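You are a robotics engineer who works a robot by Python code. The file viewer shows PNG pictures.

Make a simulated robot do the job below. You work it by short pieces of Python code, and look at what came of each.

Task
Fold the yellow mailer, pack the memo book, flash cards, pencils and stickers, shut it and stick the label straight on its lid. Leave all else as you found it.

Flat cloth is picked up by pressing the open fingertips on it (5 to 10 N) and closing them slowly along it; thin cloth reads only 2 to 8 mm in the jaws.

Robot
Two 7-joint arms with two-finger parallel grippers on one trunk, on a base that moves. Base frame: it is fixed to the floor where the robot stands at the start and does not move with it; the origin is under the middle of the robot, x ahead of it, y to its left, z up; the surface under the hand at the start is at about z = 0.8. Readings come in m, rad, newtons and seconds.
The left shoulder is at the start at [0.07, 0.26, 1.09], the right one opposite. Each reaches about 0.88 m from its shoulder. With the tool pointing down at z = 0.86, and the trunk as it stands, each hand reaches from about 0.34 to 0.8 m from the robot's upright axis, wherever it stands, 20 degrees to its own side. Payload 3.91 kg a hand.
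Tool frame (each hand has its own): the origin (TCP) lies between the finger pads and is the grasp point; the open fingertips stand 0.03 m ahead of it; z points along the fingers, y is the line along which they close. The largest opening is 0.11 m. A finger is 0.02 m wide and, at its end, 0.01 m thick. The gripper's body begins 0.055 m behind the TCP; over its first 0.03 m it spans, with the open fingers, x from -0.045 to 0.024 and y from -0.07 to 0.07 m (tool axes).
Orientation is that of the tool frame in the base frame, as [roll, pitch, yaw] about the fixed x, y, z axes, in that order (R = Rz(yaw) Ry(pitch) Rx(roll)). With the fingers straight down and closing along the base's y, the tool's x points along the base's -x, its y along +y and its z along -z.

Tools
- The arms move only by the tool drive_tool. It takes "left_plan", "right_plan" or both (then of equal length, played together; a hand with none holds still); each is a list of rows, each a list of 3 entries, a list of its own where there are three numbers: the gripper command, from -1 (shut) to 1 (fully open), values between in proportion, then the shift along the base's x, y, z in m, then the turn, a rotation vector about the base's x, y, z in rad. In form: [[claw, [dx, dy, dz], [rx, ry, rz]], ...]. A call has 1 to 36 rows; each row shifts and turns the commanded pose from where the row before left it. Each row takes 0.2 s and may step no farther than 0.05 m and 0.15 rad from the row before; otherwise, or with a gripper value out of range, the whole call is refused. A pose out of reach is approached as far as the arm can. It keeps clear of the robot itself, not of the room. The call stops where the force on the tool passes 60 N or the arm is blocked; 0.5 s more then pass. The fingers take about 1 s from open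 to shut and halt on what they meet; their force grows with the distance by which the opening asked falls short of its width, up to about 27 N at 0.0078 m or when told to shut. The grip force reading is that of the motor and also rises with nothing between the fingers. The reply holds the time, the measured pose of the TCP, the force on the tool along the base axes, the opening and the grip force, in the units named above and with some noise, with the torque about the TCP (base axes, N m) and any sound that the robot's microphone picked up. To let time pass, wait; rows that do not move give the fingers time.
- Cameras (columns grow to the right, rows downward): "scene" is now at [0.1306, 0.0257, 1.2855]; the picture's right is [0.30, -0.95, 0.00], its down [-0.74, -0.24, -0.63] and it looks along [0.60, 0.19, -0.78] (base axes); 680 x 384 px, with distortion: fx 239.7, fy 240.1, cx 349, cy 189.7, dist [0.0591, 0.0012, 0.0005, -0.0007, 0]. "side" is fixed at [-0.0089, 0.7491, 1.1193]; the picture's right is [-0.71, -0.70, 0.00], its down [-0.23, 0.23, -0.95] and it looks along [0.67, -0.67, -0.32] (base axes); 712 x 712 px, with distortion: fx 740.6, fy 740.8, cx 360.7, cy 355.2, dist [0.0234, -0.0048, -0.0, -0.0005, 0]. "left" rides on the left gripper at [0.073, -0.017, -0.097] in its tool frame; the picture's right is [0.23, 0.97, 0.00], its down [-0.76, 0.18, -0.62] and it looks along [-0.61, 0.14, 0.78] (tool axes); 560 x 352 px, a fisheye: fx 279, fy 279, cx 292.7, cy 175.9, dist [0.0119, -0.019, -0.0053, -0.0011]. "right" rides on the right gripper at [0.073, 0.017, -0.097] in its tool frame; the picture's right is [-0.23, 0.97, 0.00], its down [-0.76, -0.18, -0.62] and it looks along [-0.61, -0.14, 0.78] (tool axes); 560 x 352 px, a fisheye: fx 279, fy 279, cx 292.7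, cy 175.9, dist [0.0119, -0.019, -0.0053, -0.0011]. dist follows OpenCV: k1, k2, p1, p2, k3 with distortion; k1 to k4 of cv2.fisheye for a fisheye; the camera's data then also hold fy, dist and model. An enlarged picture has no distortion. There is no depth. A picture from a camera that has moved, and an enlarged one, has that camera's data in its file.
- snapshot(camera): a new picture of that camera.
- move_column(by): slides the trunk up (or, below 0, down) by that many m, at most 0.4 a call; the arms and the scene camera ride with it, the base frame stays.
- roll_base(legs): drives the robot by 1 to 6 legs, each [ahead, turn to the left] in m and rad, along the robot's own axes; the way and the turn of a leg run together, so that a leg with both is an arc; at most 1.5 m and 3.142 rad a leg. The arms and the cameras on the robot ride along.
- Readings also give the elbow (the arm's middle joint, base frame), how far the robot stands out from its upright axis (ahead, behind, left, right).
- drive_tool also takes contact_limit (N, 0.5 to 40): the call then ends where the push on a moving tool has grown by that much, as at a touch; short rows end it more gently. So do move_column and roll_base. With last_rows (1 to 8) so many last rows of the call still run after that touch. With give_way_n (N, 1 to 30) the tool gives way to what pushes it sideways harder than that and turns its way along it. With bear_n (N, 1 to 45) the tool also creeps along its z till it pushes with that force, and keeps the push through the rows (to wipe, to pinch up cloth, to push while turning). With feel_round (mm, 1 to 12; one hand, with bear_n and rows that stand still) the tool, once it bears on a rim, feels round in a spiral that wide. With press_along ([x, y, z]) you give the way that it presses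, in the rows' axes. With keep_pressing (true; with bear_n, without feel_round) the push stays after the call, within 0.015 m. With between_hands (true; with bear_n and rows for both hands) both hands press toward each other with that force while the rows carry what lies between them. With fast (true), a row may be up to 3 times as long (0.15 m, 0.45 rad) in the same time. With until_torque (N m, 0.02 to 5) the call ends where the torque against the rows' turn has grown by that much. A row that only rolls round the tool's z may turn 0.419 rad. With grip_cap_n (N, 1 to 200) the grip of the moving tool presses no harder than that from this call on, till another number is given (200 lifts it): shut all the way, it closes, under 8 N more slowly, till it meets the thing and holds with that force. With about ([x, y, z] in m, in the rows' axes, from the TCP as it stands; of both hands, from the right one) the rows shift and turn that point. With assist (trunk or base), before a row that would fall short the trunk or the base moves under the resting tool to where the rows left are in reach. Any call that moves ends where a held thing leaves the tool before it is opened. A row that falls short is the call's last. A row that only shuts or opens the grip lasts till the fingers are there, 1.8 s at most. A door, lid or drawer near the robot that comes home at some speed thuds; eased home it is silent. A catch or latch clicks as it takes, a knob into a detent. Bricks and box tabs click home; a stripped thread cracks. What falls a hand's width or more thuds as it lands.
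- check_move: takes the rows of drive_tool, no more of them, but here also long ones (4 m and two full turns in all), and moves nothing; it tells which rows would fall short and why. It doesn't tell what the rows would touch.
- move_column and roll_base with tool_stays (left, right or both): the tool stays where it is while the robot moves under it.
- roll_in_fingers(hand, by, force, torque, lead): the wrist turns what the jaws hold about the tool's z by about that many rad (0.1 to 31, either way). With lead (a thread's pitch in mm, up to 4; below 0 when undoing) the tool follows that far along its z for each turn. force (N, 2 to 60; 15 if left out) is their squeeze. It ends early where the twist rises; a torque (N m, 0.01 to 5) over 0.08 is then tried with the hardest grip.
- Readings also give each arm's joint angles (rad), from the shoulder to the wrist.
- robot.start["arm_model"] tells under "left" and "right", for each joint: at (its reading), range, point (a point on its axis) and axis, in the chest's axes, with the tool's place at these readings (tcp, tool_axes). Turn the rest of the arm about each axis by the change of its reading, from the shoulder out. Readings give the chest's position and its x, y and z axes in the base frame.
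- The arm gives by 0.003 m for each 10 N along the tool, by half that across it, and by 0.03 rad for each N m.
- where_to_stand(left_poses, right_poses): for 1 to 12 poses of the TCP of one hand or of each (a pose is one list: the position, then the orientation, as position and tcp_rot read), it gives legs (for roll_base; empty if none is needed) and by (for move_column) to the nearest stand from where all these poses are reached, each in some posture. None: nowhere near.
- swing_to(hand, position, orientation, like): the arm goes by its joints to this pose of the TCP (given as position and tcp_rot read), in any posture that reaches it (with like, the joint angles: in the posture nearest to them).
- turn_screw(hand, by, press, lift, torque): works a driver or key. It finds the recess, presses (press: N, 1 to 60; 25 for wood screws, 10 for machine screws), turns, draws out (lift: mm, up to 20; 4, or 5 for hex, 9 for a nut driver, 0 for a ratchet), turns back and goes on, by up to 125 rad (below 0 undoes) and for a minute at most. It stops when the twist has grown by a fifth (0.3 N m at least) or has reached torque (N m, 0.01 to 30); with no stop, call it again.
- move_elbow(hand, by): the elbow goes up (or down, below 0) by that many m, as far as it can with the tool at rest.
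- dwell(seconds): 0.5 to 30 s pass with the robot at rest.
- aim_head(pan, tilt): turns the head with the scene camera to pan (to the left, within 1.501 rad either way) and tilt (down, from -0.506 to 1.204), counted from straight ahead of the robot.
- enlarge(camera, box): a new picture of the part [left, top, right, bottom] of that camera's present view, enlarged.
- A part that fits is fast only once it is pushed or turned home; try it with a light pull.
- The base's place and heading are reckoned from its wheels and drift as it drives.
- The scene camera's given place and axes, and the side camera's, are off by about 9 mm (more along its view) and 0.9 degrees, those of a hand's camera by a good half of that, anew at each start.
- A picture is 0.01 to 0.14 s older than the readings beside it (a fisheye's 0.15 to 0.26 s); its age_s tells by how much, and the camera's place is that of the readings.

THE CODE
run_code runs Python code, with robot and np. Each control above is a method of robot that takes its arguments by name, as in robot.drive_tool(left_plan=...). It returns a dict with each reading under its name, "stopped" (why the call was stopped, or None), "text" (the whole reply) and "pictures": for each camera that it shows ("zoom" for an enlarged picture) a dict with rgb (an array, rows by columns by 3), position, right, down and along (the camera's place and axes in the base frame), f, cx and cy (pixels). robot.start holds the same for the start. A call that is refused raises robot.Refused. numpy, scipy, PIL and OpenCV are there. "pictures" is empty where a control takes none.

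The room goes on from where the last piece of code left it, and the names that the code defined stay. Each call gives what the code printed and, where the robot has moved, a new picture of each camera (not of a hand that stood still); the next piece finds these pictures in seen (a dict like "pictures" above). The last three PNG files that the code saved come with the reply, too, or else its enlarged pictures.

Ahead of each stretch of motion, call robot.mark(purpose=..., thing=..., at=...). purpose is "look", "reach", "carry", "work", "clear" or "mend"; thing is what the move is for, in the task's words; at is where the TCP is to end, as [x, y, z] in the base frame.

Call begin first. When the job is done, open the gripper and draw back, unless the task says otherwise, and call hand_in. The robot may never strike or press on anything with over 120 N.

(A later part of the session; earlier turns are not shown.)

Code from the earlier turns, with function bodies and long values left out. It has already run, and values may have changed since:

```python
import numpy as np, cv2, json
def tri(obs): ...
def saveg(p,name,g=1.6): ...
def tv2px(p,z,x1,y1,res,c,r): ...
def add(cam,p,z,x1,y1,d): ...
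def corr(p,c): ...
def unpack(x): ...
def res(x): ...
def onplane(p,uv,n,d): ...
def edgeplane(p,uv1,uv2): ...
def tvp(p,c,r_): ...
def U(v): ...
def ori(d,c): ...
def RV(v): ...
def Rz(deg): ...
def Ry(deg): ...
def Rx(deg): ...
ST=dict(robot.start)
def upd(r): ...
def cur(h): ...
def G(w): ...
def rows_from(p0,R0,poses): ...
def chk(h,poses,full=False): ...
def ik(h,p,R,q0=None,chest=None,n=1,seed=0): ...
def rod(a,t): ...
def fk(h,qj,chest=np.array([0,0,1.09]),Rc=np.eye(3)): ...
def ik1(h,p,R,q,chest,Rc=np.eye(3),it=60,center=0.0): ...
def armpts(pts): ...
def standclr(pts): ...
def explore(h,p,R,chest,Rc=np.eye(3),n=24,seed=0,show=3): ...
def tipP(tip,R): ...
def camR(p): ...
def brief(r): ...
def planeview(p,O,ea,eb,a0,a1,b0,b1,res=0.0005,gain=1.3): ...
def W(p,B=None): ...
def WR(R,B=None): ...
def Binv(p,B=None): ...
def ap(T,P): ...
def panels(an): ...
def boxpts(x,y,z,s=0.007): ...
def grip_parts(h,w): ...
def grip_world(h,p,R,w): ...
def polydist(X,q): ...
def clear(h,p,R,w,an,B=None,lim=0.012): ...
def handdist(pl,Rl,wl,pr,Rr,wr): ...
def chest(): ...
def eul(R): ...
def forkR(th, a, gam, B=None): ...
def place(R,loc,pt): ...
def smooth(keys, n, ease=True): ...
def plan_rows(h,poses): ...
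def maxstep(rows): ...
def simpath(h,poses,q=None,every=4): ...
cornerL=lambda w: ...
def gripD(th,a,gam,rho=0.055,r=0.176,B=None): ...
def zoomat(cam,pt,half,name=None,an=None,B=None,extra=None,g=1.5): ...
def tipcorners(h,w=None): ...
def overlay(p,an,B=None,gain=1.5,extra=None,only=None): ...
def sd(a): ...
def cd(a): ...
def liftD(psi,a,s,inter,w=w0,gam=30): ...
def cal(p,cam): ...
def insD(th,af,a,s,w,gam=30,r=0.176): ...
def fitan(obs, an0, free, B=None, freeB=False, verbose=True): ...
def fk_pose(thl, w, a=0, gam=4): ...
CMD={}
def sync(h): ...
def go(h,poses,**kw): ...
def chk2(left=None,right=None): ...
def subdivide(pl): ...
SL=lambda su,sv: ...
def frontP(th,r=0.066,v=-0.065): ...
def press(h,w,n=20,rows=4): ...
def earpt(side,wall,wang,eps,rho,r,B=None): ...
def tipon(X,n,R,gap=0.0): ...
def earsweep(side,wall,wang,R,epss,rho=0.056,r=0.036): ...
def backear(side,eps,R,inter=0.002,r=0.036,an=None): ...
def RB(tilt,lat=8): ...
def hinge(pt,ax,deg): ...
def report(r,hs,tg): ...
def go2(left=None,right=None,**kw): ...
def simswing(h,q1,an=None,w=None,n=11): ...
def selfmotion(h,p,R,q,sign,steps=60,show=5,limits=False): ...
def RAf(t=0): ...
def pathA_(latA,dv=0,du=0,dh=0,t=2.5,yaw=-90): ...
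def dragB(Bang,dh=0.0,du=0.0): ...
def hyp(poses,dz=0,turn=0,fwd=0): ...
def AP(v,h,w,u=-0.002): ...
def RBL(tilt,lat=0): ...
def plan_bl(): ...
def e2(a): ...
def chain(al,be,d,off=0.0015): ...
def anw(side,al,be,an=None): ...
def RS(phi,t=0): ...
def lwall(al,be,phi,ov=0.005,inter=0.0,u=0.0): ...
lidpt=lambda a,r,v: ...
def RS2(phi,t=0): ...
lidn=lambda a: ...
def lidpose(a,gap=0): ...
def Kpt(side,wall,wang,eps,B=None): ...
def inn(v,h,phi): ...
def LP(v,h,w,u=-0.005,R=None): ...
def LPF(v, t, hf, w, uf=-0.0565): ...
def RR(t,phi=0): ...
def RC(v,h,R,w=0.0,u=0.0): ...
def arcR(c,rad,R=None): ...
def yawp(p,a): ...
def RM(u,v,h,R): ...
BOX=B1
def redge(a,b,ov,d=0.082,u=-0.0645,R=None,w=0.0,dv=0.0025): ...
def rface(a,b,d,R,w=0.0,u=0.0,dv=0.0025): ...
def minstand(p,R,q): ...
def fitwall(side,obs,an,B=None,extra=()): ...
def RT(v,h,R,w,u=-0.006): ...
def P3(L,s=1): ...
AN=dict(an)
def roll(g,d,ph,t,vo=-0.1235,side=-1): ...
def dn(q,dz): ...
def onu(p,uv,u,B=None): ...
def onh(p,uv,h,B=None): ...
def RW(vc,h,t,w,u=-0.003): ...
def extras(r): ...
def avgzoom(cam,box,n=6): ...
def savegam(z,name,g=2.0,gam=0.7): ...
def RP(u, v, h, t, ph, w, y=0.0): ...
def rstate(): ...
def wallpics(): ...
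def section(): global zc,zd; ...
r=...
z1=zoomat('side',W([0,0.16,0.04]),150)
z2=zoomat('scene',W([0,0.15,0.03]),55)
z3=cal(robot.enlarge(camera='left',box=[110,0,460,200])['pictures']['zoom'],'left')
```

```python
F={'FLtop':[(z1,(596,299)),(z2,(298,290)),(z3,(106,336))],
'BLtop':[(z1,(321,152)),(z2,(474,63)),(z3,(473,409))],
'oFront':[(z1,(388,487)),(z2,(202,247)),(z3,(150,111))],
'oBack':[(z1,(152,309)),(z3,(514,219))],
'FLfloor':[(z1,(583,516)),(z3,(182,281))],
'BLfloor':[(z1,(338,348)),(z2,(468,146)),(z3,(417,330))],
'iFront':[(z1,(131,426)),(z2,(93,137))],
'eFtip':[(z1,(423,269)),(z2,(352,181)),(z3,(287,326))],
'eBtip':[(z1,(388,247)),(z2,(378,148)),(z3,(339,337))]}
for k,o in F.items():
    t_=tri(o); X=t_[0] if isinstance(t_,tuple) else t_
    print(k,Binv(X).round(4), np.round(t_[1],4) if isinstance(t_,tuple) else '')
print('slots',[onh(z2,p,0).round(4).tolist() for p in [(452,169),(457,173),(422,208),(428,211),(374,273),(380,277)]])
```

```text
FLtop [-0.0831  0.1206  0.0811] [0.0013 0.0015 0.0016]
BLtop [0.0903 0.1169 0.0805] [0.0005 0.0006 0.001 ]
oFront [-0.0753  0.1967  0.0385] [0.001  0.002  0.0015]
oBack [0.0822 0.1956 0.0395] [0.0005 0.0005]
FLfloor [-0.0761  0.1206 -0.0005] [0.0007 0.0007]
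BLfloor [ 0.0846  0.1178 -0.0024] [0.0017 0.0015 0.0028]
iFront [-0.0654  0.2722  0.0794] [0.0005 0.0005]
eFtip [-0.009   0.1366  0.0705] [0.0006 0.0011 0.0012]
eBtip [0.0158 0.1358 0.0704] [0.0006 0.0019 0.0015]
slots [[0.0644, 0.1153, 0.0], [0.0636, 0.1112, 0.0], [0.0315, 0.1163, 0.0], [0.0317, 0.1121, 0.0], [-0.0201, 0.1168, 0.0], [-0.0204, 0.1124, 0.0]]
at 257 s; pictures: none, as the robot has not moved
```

```python
BOX_old=dict(BOX); BOX=dict(O=W([0.0021,-0.0006,0]),R=Rz(-1.0)@BOX['R']); print(BOX['O'])
AN.update(F=85,B=86,eFL=76,eBL=75,oL=28.5,sL=1,iL=1,oR=90,sR=88,iR=92,eFR=89,eBR=89)
HL=np.array([0.1225,-0.0013]); LF=0.167
def yz(ps): return np.array([np.cos(np.radians(ps)),-np.sin(np.radians(ps))]),np.array([-np.sin(np.radians(ps)),-np.cos(np.radians(ps))])
def LW(Lp,ps,w,t=20,u=0.0):
    R=RR(t,-ps); return (place(R,[0.01,-w/2,0.03],W([u,Lp[0],Lp[1]])),R,w)
def nrm(g): return e2(g-90)
def raiseL(al,ps,w,r=None,ov=0.022,off=0.0):
    y,z=yz(ps)
    if r is None: Lb=HL+LF*e2(al)+0.0013*nrm(al)+ov*z+off*y
    else: Lb=HL+r*e2(al)+0.0013*nrm(al)
    return LW(Lb+0.01*y,ps,w)
S_=HL+0.082*e2(90); VO=0.1238
def foldL(g,d,ps,w=None,vo=VO):
    y,z=yz(ps); k=np.clip((g-215)/55,0,1); piv=S_*(1-k)+k*np.array([0.1165,0.0825])
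    C=piv+d*e2(g)+0.0013*nrm(g); Lp=C+0.01*y if g+ps<180 else C
    if w is None:
        w=(vo-Lp[0])/y[0] if ps>=0 else (np.array([vo,0.081])-Lp)@y
    return LW(Lp,ps,w)
print(e2(30))
pL,RL_=CMD['left']
app=[(pL,RL_,0.074),(pL+[0,0.004,0.02],RL_,0.07),
     (place(RR(10,-15)@Rz(45),[0,0,0.03],W([0.0,0.215,0.135])),RR(10,-15)@Rz(45),0.05),
     raiseL(28.5,33,0.03,ov=-0.03,off=0.008),raiseL(28.5,35,0.03,ov=0.0,off=0.010),raiseL(28.5,35,0.03,off=0.006)]
for a in app: print(Binv(a[0]).round(3), np.round(Binv(a[0]+a[1]@np.array([0.073,-0.017,-0.097])),3))
Papp=smooth(app,14)
rai=[raiseL(28.5,35,0.03,off=0.006),raiseL(35,36,0.03),raiseL(45,38,0.032),raiseL(54,40,0.035,r=0.145),raiseL(65,43,0.04,r=0.133),raiseL(77,45,0.045,r=0.121),raiseL(89,45,0.05,r=0.113)]
Prai=smooth(rai,12)
fol=[rai[-1],foldL(105,0.031,45,0.05),foldL(120,0.032,45,0.05),foldL(135,0.035,45,0.05),foldL(152,0.039,44),foldL(170,0.042,36)]
rol=[fol[-1],foldL(190,0.046,28),foldL(210,0.05,21),foldL(230,0.055,13),foldL(248,0.06,4),foldL(262,0.066,-3)]
for a in fol+rol[1:]:
    p,R,w=a; print('Lp',Binv(p+R@[0.01,-w/2,0.03]).round(4),'Tp',Binv(p+R@[0.01,w/2,0.03]).round(4),'w',round(w,4),'palm',Binv(p+R@[0.024,0,-0.055]).round(3))
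print(chk2(left=Papp+Prai))
```

```text
[0.3992 0.2545 0.8112]
[0.866 0.5  ]
[-0.004  0.128  0.121] [-0.023  0.2    0.218]
[-0.005  0.132  0.141] [-0.023  0.204  0.238]
[-0.005  0.223  0.164] [-0.085  0.283  0.235]
[-0.001  0.331  0.111] [-0.103  0.353  0.176]
[-0.001  0.317  0.083] [-0.103  0.341  0.147]
[-0.001  0.301  0.067] [-0.103  0.325  0.131]
Lp [0.     0.1328 0.1046] Tp [0.     0.1682 0.0692] w 0.05 palm [-0.042  0.204  0.14 ]
Lp [0.     0.1228 0.1039] Tp [0.     0.1582 0.0686] w 0.05 palm [-0.042  0.194  0.139]
Lp [-0.      0.1147  0.102 ] Tp [-0.      0.1501  0.0666] w 0.05 palm [-0.042  0.185  0.137]
Lp [0.     0.0987 0.1064] Tp [-0.     0.134  0.071] w 0.05 palm [-0.042  0.169  0.142]
Lp [-0.      0.0887  0.1002] Tp [-0.      0.1238  0.0662] w 0.0488 palm [-0.042  0.158  0.137]
Lp [-0.      0.0814  0.0893] Tp [-0.      0.1238  0.0584] w 0.0525 palm [-0.042  0.147  0.135]
Lp [-0.     0.077  0.074] Tp [-0.      0.1238  0.0491] w 0.053 palm [-0.042  0.136  0.128]
Lp [-0.      0.0785  0.0568] Tp [-0.      0.1238  0.0395] w 0.0485 palm [-0.042  0.128  0.118]
Lp [0.     0.0845 0.0399] Tp [-0.      0.1238  0.0308] w 0.0403 palm [-0.042  0.121  0.109]
Lp [0.     0.0952 0.0266] Tp [0.     0.1238 0.0246] w 0.0287 palm [-0.042  0.115  0.101]
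Lp [-0.      0.1069  0.0171] Tp [-0.      0.1271  0.0181] w 0.0202 palm [-0.042  0.113  0.093]
every row is in reach
at 257 s; pictures: scene, side
```

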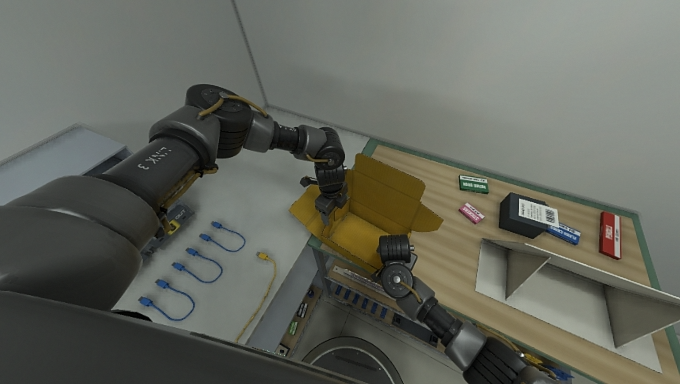

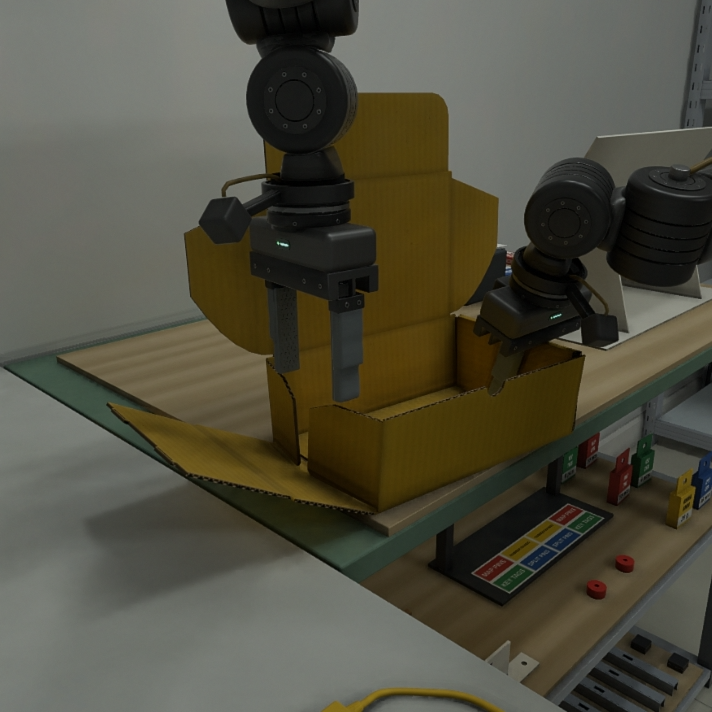

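```python
def tipsof(p,R,w): return np.array([[x,s*(w/2+t),0.03] for s in(1,-1) for x in(.01,-.01) for t in(0,.01)])@R.T+p
E0=HL+LF*e2(28.5)
for i,(p,R,w) in enumerate(Papp):
    T_=Binv(tipsof(p,R,w)); rel=T_[:,1:]-HL; al=rel@e2(28.5); up=rel@e2(118.5)
    j=np.argmin(np.hypot(np.maximum(al-LF,0),up)); print(i,T_[j].round(3),'along',al[j].round(3),'above',up[j].round(3),'w',round(w,3))
Pfol=smooth(fol,10); Prol=smooth(rol,14)
q=simpath('left',Papp+Prai+Pfol+Prol,every=5)
print([ (j['range']) for j in robot.start['arm_model']['left']['joints']] if 'joints' in robot.start['arm_model']['left'] else robot.start['arm_model']['left'].keys())
```

```text
0 [0.039 0.144 0.112] along 0.073 above 0.089 w 0.07
1 [0.036 0.156 0.118] along 0.086 above 0.089 w 0.067
2 [0.033 0.172 0.123] along 0.103 above 0.086 w 0.064
3 [0.029 0.192 0.127] along 0.122 above 0.08 w 0.06
4 [0.024 0.214 0.13 ] along 0.143 above 0.071 w 0.056
5 [0.02  0.237 0.13 ] along 0.163 above 0.061 w 0.052
6 [0.014 0.259 0.127] along 0.181 above 0.048 w 0.048
7 [0.01  0.283 0.121] along 0.2 above 0.03 w 0.044
8 [0.002 0.298 0.114] along 0.21 above 0.017 w 0.04
9 [-0.007  0.284  0.117] along 0.199 above 0.027 w 0.036
10 [-0.004  0.288  0.111] along 0.199 above 0.019 w 0.033
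11 [-0.     0.293  0.099] along 0.198 above 0.007 w 0.03
12 [0.    0.28  0.074] along 0.174 above -0.009 w 0.03
13 [0.019 0.266 0.061] along 0.156 above -0.013 w 0.03
4 e 0.000 [ 1.35  0.57 -1.83  1.43 -0.99 -0.01  1.07] elb [0.22 0.62 1.33] wr [0.41 0.48 1.16] 
9 e 0.000 [ 1.16  0.7  -1.62  0.95 -0.89  0.43  1.35] elb [0.17 0.65 1.29] wr [0.4  0.66 1.11] 
14 e 0.000 [ 1.    0.57 -1.54  0.64 -0.81  0.61  1.45] elb [0.18 0.61 1.23] wr [0.39 0.66 1.03] 
19 e 0.000 [ 0.96  0.69 -1.34  1.01 -0.87  0.43  1.59] elb [0.15 0.64 1.24] wr [0.38 0.62 1.07] 
24 e 0.000 [ 0.86  0.66 -1.27  1.13 -0.82  0.36  1.68] elb [0.14 0.63 1.21] wr [0.38 0.57 1.05] 
29 e 0.000 [ 0.82  0.64 -1.24  1.23 -0.79  0.26  1.74] elb [0.14 0.62 1.2 ] wr [0.37 0.53 1.05] 
34 e 0.000 [ 0.81  0.62 -1.25  1.33 -0.78  0.04  1.76] elb [0.14 0.62 1.19] wr [0.37 0.49 1.05] 
39 e 0.000 [ 0.82  0.59 -1.29  1.39 -0.79 -0.18  1.77] elb [0.15 0.61 1.19] wr [0.36 0.46 1.06] 
44 e 0.000 [ 0.84  0.51 -1.37  1.42 -0.81 -0.54  1.78] elb [0.16 0.58 1.18] wr [0.35 0.4  1.05] 
49 e 0.000 [ 0.84  0.43 -1.41  1.39 -0.84 -0.77  1.77] elb [0.18 0.56 1.18] wr [0.35 0.37 1.04] 
dict_keys(['at', 'range', 'point', 'axis', 'slides', 'tcp', 'tool_axes'])
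at 257 s; pictures: none, as the robot has not moved
```

```python
robot.mark(purpose='reach',thing='yellow mailer',at=[float(a) for a in Papp[-1][0]])
r=go('left',Papp); print(extras(r))
print(Binv(tipcorners('left'))[[4,5]].round(4))
z1=zoomat('side',W([0,0.2,0.06]),190,'a.png',an=AN)
```

```text
stopped: None
left [0.437  0.554  0.8759] err mm [-3.1  1.5 -2.6] rot err [-0.3 -0.  -0. ] open 0.0305 gf 0.0
   left F [-0.3, -0.1, -0.2] T [0.0, -0.02, 0.01] q [ 1.    0.56 -1.65  0.61 -0.7   0.69  1.52] elb [0.18 0.6  1.22] 
   right F [-2.4, -2.5, 19.2] T [1.14, 1.22, 0.03] q [ 0.3   0.03 -1.04  1.4   0.79 -1.48  0.55] elb [ 0.16 -0.09  1.05] 18
[('stopped', None), ('clock', 262.7), ("left joints allow a turn about the tool's z of", [5.411, -1.745]), ('ok', True)]
[[-0.0033  0.2711  0.0477]
 [-0.0033  0.263   0.0535]]
at 263 s; pictures: scene, left, side, a.png
```

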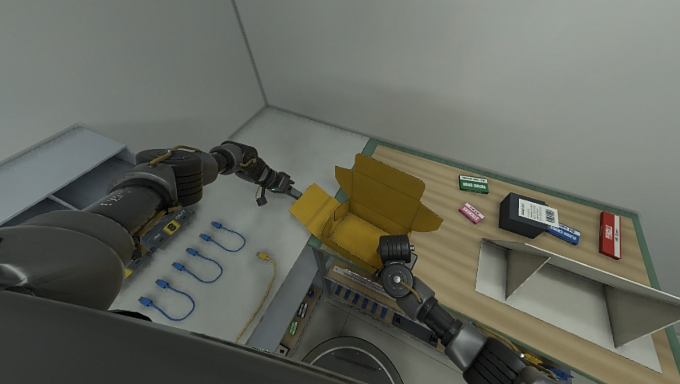

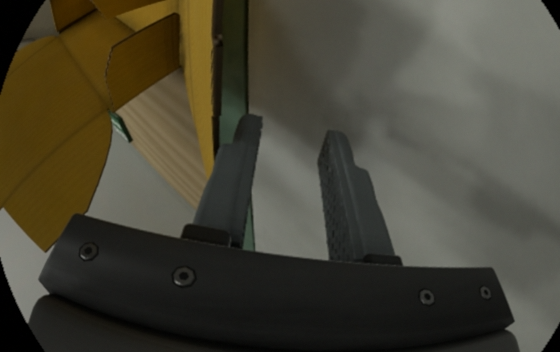

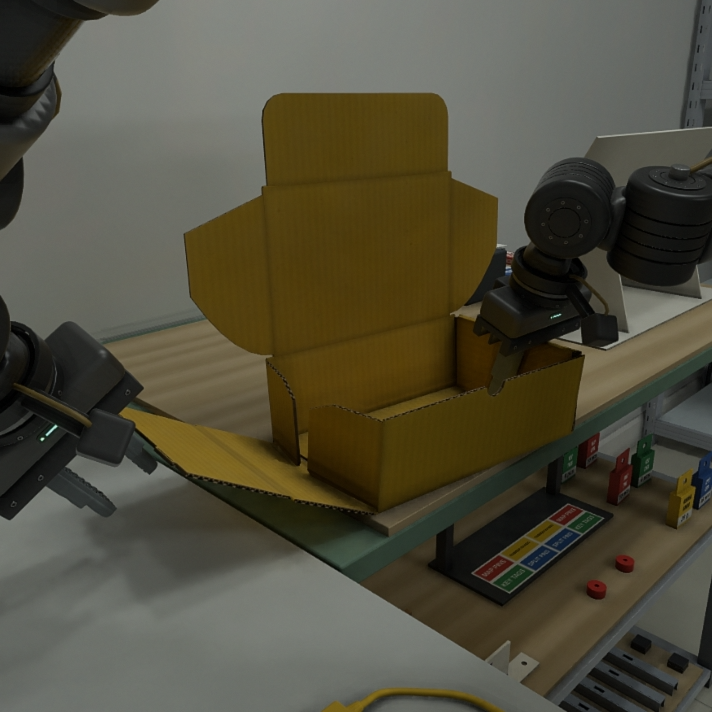

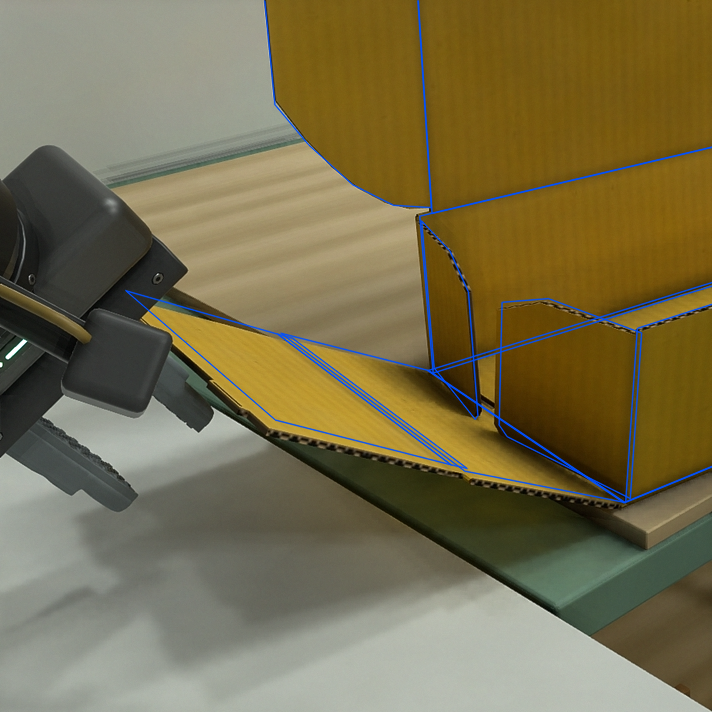

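```python
robot.mark(purpose='work',thing='yellow mailer',at=[float(a) for a in Prai[-1][0]])
r=go('left',Prai); print(extras(r))
print(Binv(tipcorners('left'))[[4,5,0]].round(4))
z1=zoomat('side',W([0,0.12,0.08]),170,'a.png',an=dict(AN,oL=89,eFL=89,eBL=89))
z2=zoomat('scene',W([0,0.1,0.05]),55); savegam(z2,'b.png',1.5,0.8)
```

```text
stopped: None
left [0.4193 0.4271 0.9193] err mm [-3.   1.3 -1.2] rot err [-0.7 -0.4 -0.1] open 0.0495 gf 0.0
   left F [0.8, 1.1, 0.2] T [0.0, 0.0, 0.06] q [ 0.89  0.67 -1.39  1.17 -0.7   0.4   1.75] elb [0.14 0.63 1.22] 
   right F [-1.2, -4.4, 14.7] T [1.19, 0.97, -0.04] q [ 0.3   0.03 -1.04  1.4   0.79 -1.47  0.55] elb [ 0.16 -0.09  1.05] 18
[('stopped', None), ('clock', 265.5), ("left joints allow a turn about the tool's z of", [5.411, -1.745]), ('ok', True)]
[[-0.0032  0.1338  0.1037]
 [-0.0033  0.1268  0.1108]
 [-0.0028  0.1685  0.0683]]
at 266 s; pictures: scene, left, side, a.png, b.png
```

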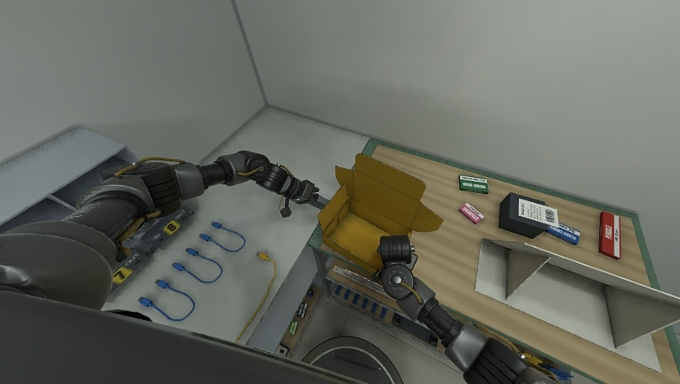

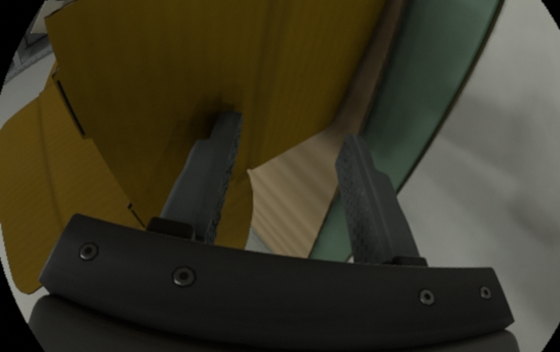

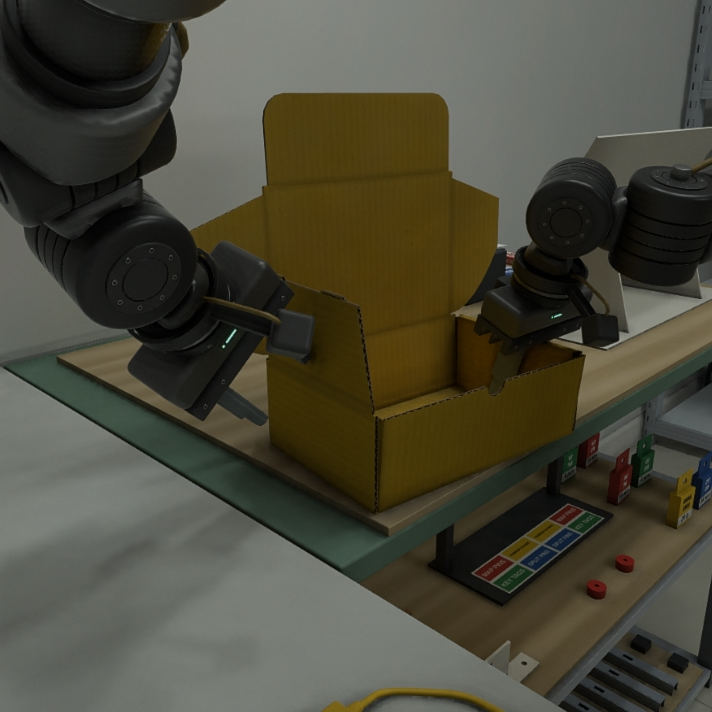

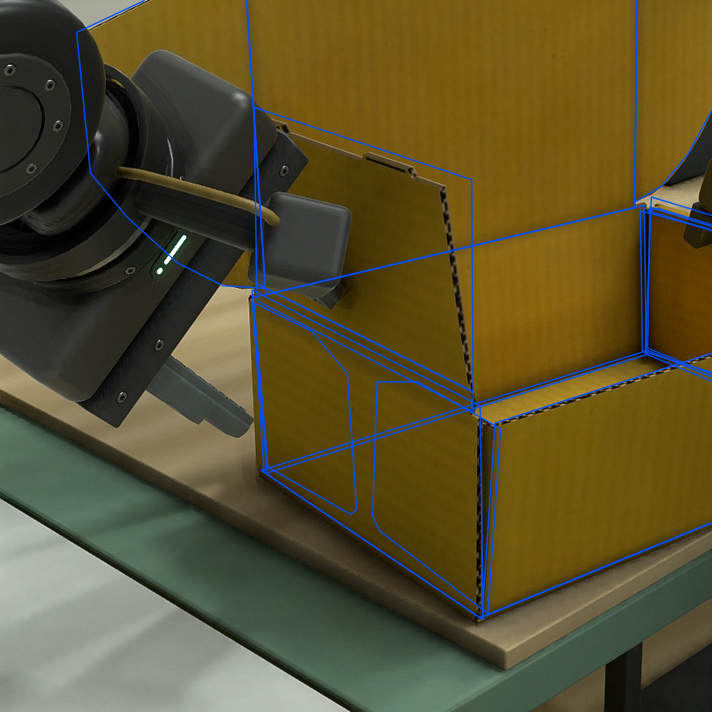

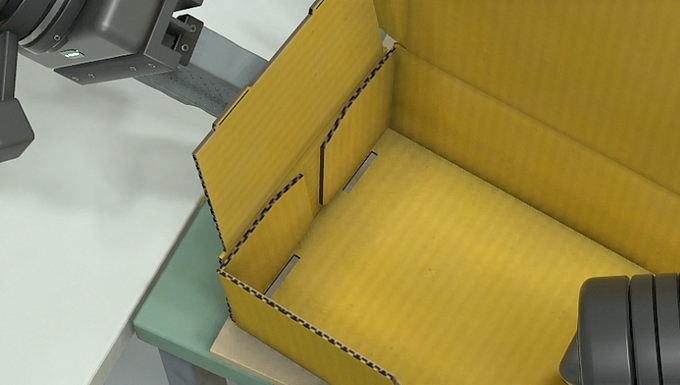

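```python
r=go('left',Pfol); print(extras(r))
print(Binv(tipcorners('left'))[[4,5,0]].round(4))
z1=zoomat('side',W([0,0.1,0.07]),150,'a.png',an=dict(AN,oL=90,sL=80,iL=0,eFL=89,eBL=89))
z2=zoomat('scene',W([0,0.1,0.05]),55); savegam(z2,'b.png',1.5,0.8)
```

```text
stopped: None
left [0.4109 0.3776 0.9099] err mm [-4.2  3.  -0.7] rot err [-0.7 -0.3 -0.2] open 0.052 gf 1.7
   left F [1.6, -0.2, 2.4] T [-0.08, 0.0, 0.05] q [ 0.87  0.64 -1.39  1.35 -0.69  0.08  1.81] elb [0.15 0.62 1.21] 
   right F [-1.8, -2.4, 18.2] T [1.23, 0.97, 0.04] q [ 0.3   0.03 -1.04  1.4   0.79 -1.47  0.55] elb [ 0.16 -0.09  1.05] 18
[('stopped', None), ('clock', 268.4), ("left joints allow a turn about the tool's z of", [5.411, -1.745]), ('ok', True)]
[[-0.0047  0.0838  0.0889]
 [-0.0047  0.0758  0.0949]
 [-0.0044  0.1255  0.0578]]
at 268 s; pictures: scene, left, side, a.png, b.png
```

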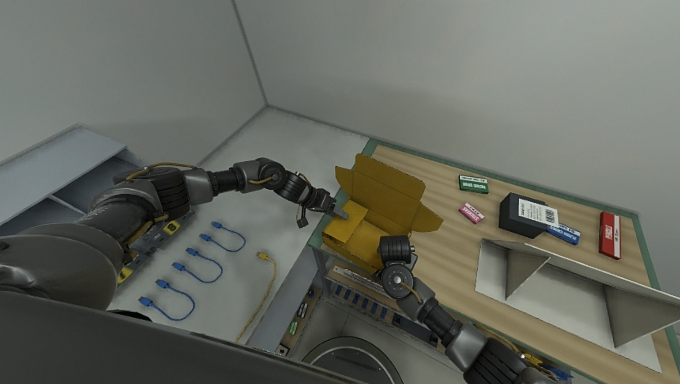

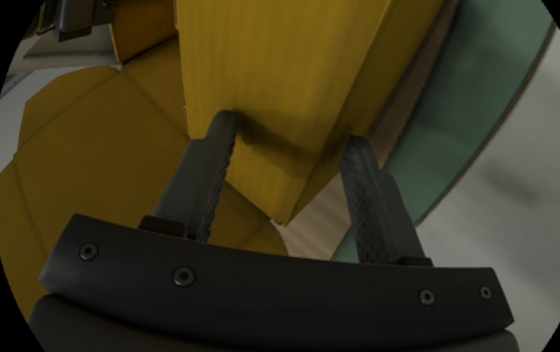

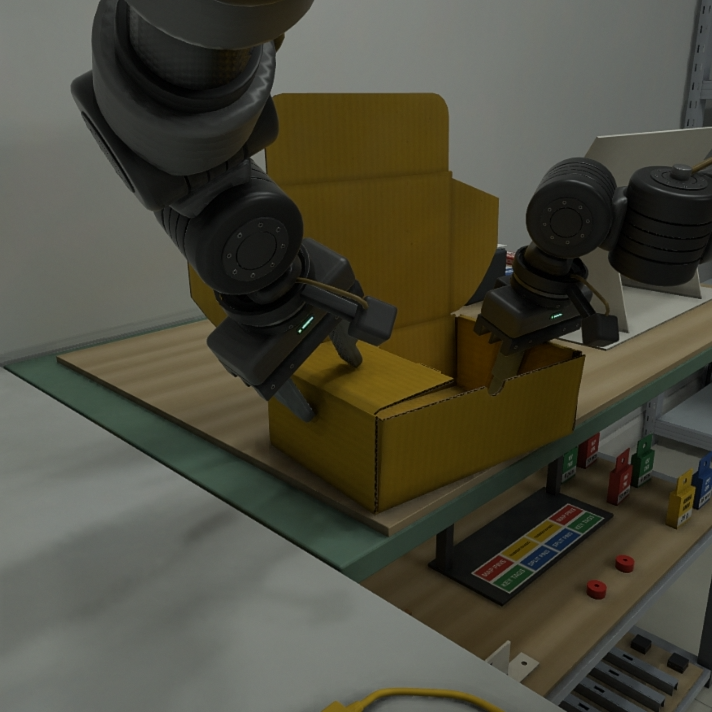

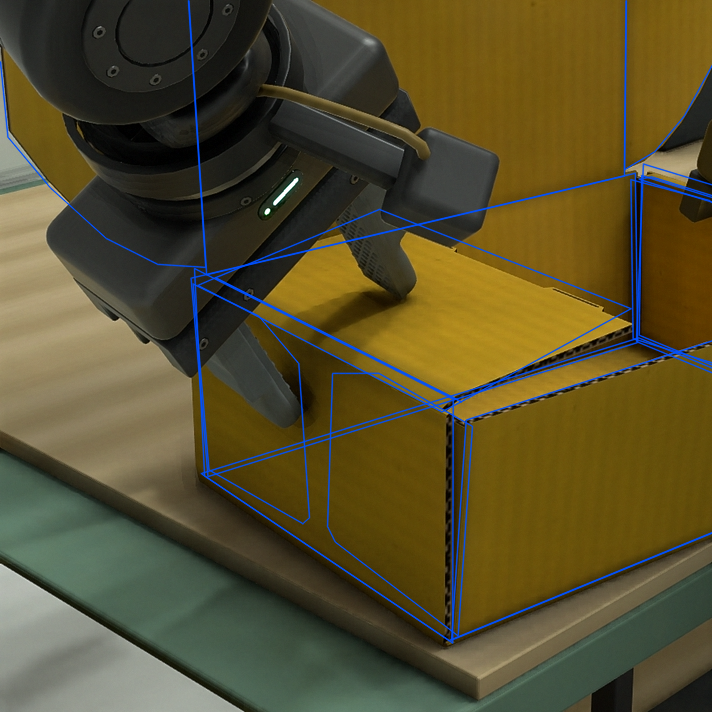

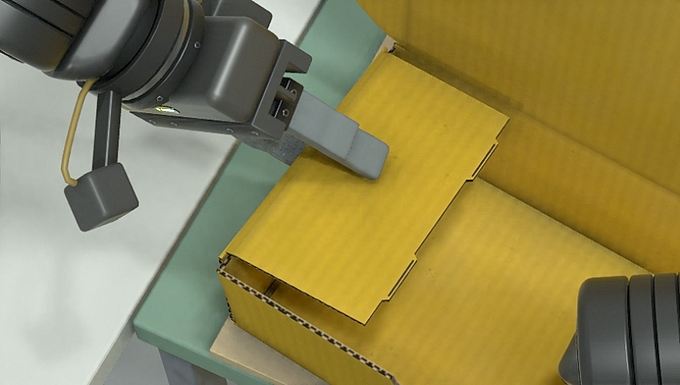

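```python
offv=BOX['R']@np.array([0.002,-0.0012,0])
P=[(p+offv*min(1,(i+1)/4),R,w) for i,(p,R,w) in enumerate(Prol)]
print(chk2(left=P))
robot.mark(purpose='work',thing='yellow mailer',at=[float(a) for a in P[-1][0]])
r=go('left',P); print(extras(r))
def lstate():
    p,R=cur('left'); print('palm edge',Binv(p+R@np.array([0.024,0,-0.055])).round(4),'tips Lp,Lb,Tp',Binv(tipcorners('left'))[[4,5,0]].round(4).tolist())
lstate()
z1=zoomat('side',W([0,0.1,0.07]),120); savegam(z1,'a.png',1.8,0.8)
z2=zoomat('scene',W([0,0.1,0.03]),40); savegam(z2,'b.png',1.7,0.8)
z3=cal(avgzoom('left',[250,0,470,200],3),'left'); savegam(z3,'c.png',2.0,0.7)
```

```text
every row is in reach
stopped: None
left [0.4128 0.3657 0.8657] err mm [-3.4 -1.7  5.3] rot err [-2.5 -0.2 -0.1] open 0.0248 gf 16.2
   left F [-3.5, -2.6, 17.2] T [-1.0, 0.23, -0.06] q [ 0.94  0.45 -1.59  1.42 -0.77 -0.66  1.89] elb [0.19 0.57 1.2 ] 
   right F [0.5, 0.6, 17.1] T [1.11, 0.64, -0.07] q [ 0.3   0.03 -1.04  1.4   0.78 -1.47  0.55] elb [ 0.16 -0.09  1.05] 18
[('stopped', None), ('clock', 271.5), ("left joints allow a turn about the tool's z of", [5.411, -3.491]), ('ok', True)]
palm edge [-0.0437  0.1117  0.0976] tips Lp,Lb,Tp [[-0.0008, 0.0999, 0.0228], [-0.0008, 0.0899, 0.0227], [-0.0008, 0.1247, 0.023]]
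at 271 s; pictures: scene, left, side, a.png, b.png, c.png
```

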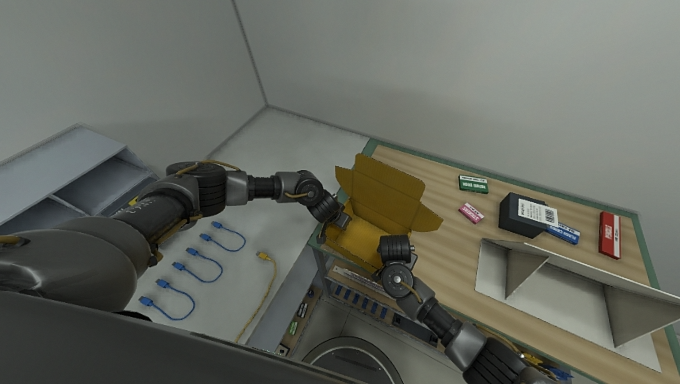

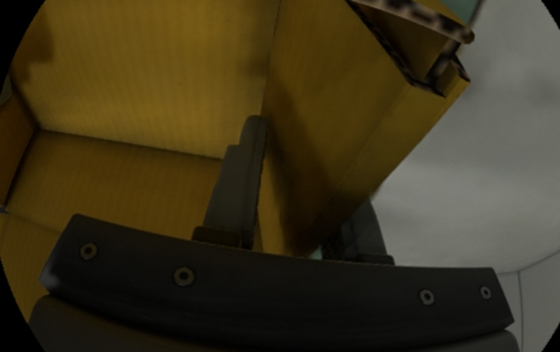

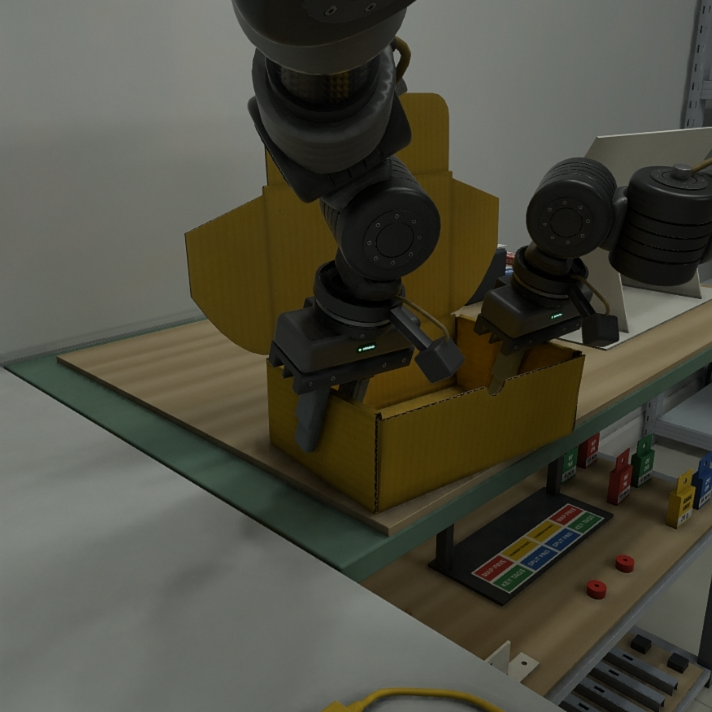

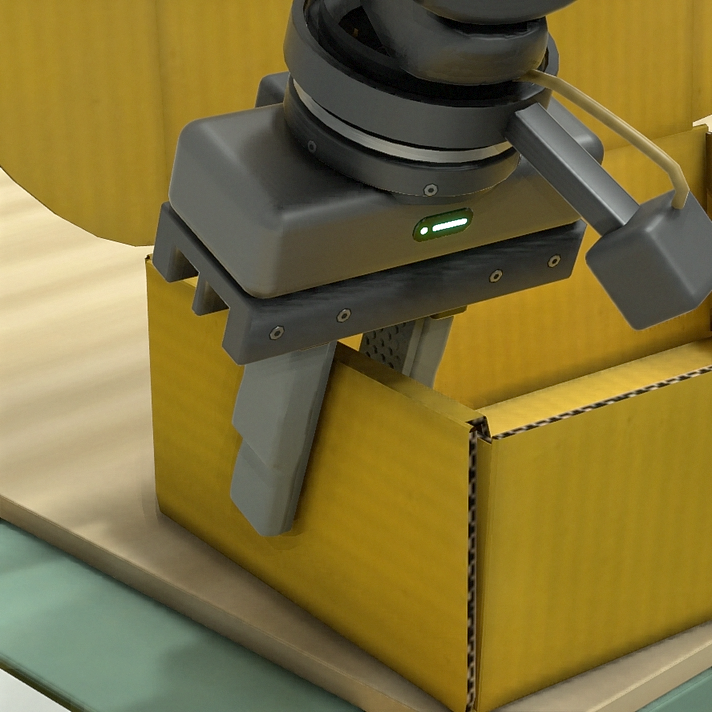

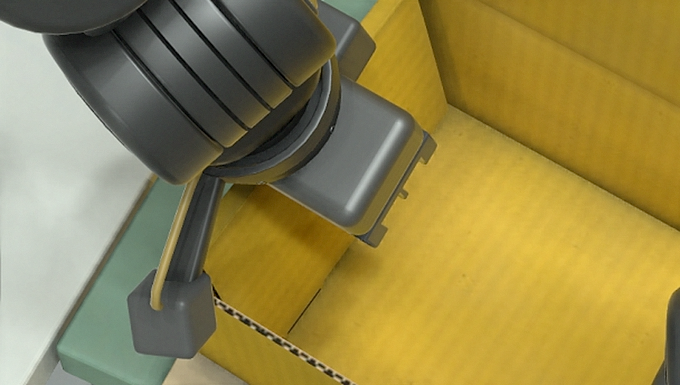

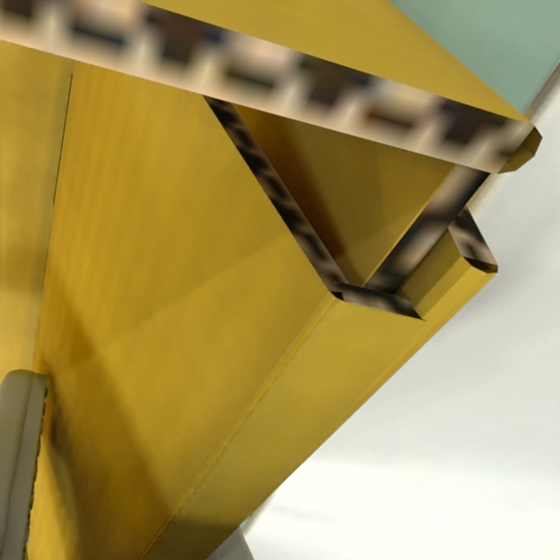

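```python
p,R,w=foldL(270,0.058,-5); print(w)
p=p+BOX['R']@np.array([0.002,0,0])
p0,R0=CMD['left']
P=smooth([(p0,R0,0.0202),(p0*0.7+p*0.3+[0,0,0.004],R0,0.014),(p,R,0.004)],5); P=P+[(p,R,0.0)]*2
print(chk2(left=P))
r=go('left',P,grip_cap_n=22); print(extras(r)); lstate()
def lsection():
    z=avgzoom('left',[230,0,330,100],6); savegam(z,'a.png',2.0,0.7)
    z=avgzoom('left',[350,0,490,140],3); savegam(z,'b.png',2.0,0.7)
    z=zoomat('scene',W([-0.03,0.11,0.01]),22); savegam(z,'c.png',2.0,0.7)
lsection()
```

```text
0.013491573868831694
every row is in reach
stopped: None
left [0.4139 0.3733 0.8668] err mm [-2.9  1.  -1. ] rot err [-2.3 -0.1 -0.4] open 0.0106 gf 19.2
   left F [-0.04, 0.12, 4.17] T [-0.96, 0.09, -0.04] q [ 0.95  0.45 -1.6   1.43 -0.8  -0.7   1.9 ] elb [0.19 0.57 1.2 ] 
   right F [-1.12, -2.84, 18.44] T [1.17, 0.9, 0.09] q [ 0.3   0.03 -1.05  1.4   0.79 -1.47  0.55] elb [ 0.16 -0.09  1.05] 18
[('stopped', None), ('clock', 273.3), ("left joints allow a turn about the tool's z of", [5.411, -3.665]), ('ok', True)]
palm edge [-0.0436  0.1179  0.0987] tips Lp,Lb,Tp [[-0.0008, 0.1159, 0.0238], [-0.0009, 0.1059, 0.0233], [-0.0008, 0.1265, 0.0243]]
at 273 s; pictures: scene, left, side, a.png, b.png, c.png
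```

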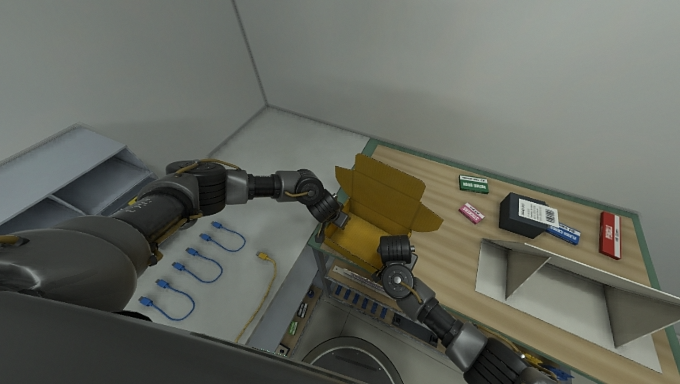

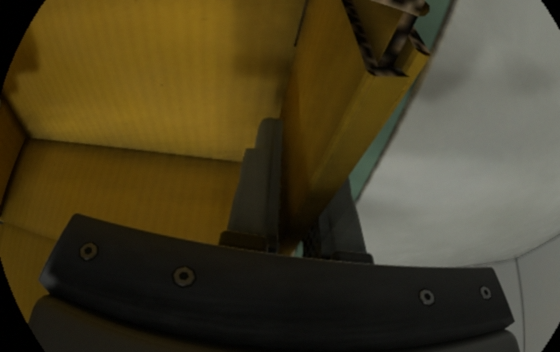

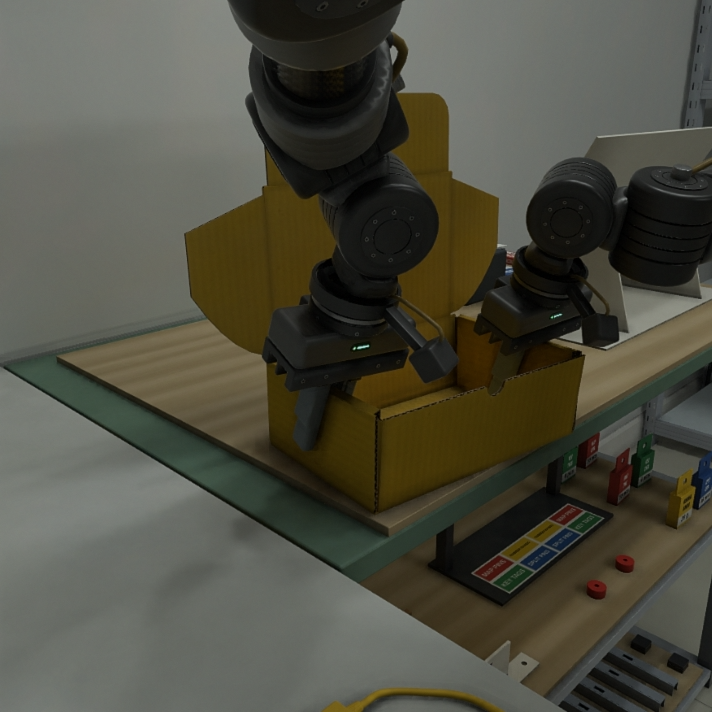

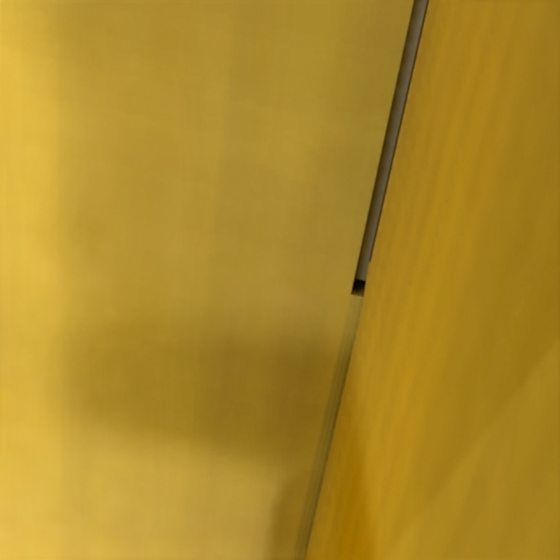

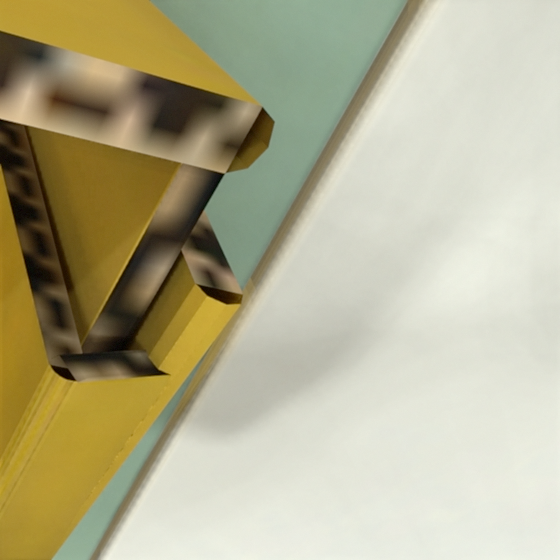

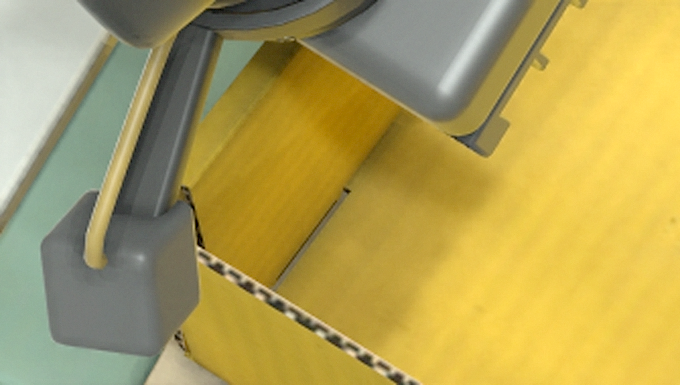

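```python
r=upd(robot.drive_tool(left_plan=[[G(0.0),[0,0,0],[0,0,0]]]*14,bear_n=42,press_along=[0,0,-1],keep_pressing=True,grip_cap_n=14)); CMD['left']=None
print(extras(r),r['left_ft_force'],r['left_ft_torque'],r['left_opening'],r['left_gripper_force'],r.get('right_still pressing with')); lstate()
lsection()
```

```text
[('stopped', None), ('clock', 276.3), ("left joints allow a turn about the tool's z of", [5.411, -3.491]), ('heard', 'click, click')] [-2.3, 3.9, 40.0] [-0.85, 1.95, -0.07] 0.0117 13.6 18
palm edge [-0.0429  0.1183  0.0811] tips Lp,Lb,Tp [[-0.0019, 0.1159, 0.0051], [-0.0019, 0.1059, 0.0046], [-0.0018, 0.1276, 0.0057]]
at 276 s; pictures: scene, left, side, a.png, b.png, c.png
```

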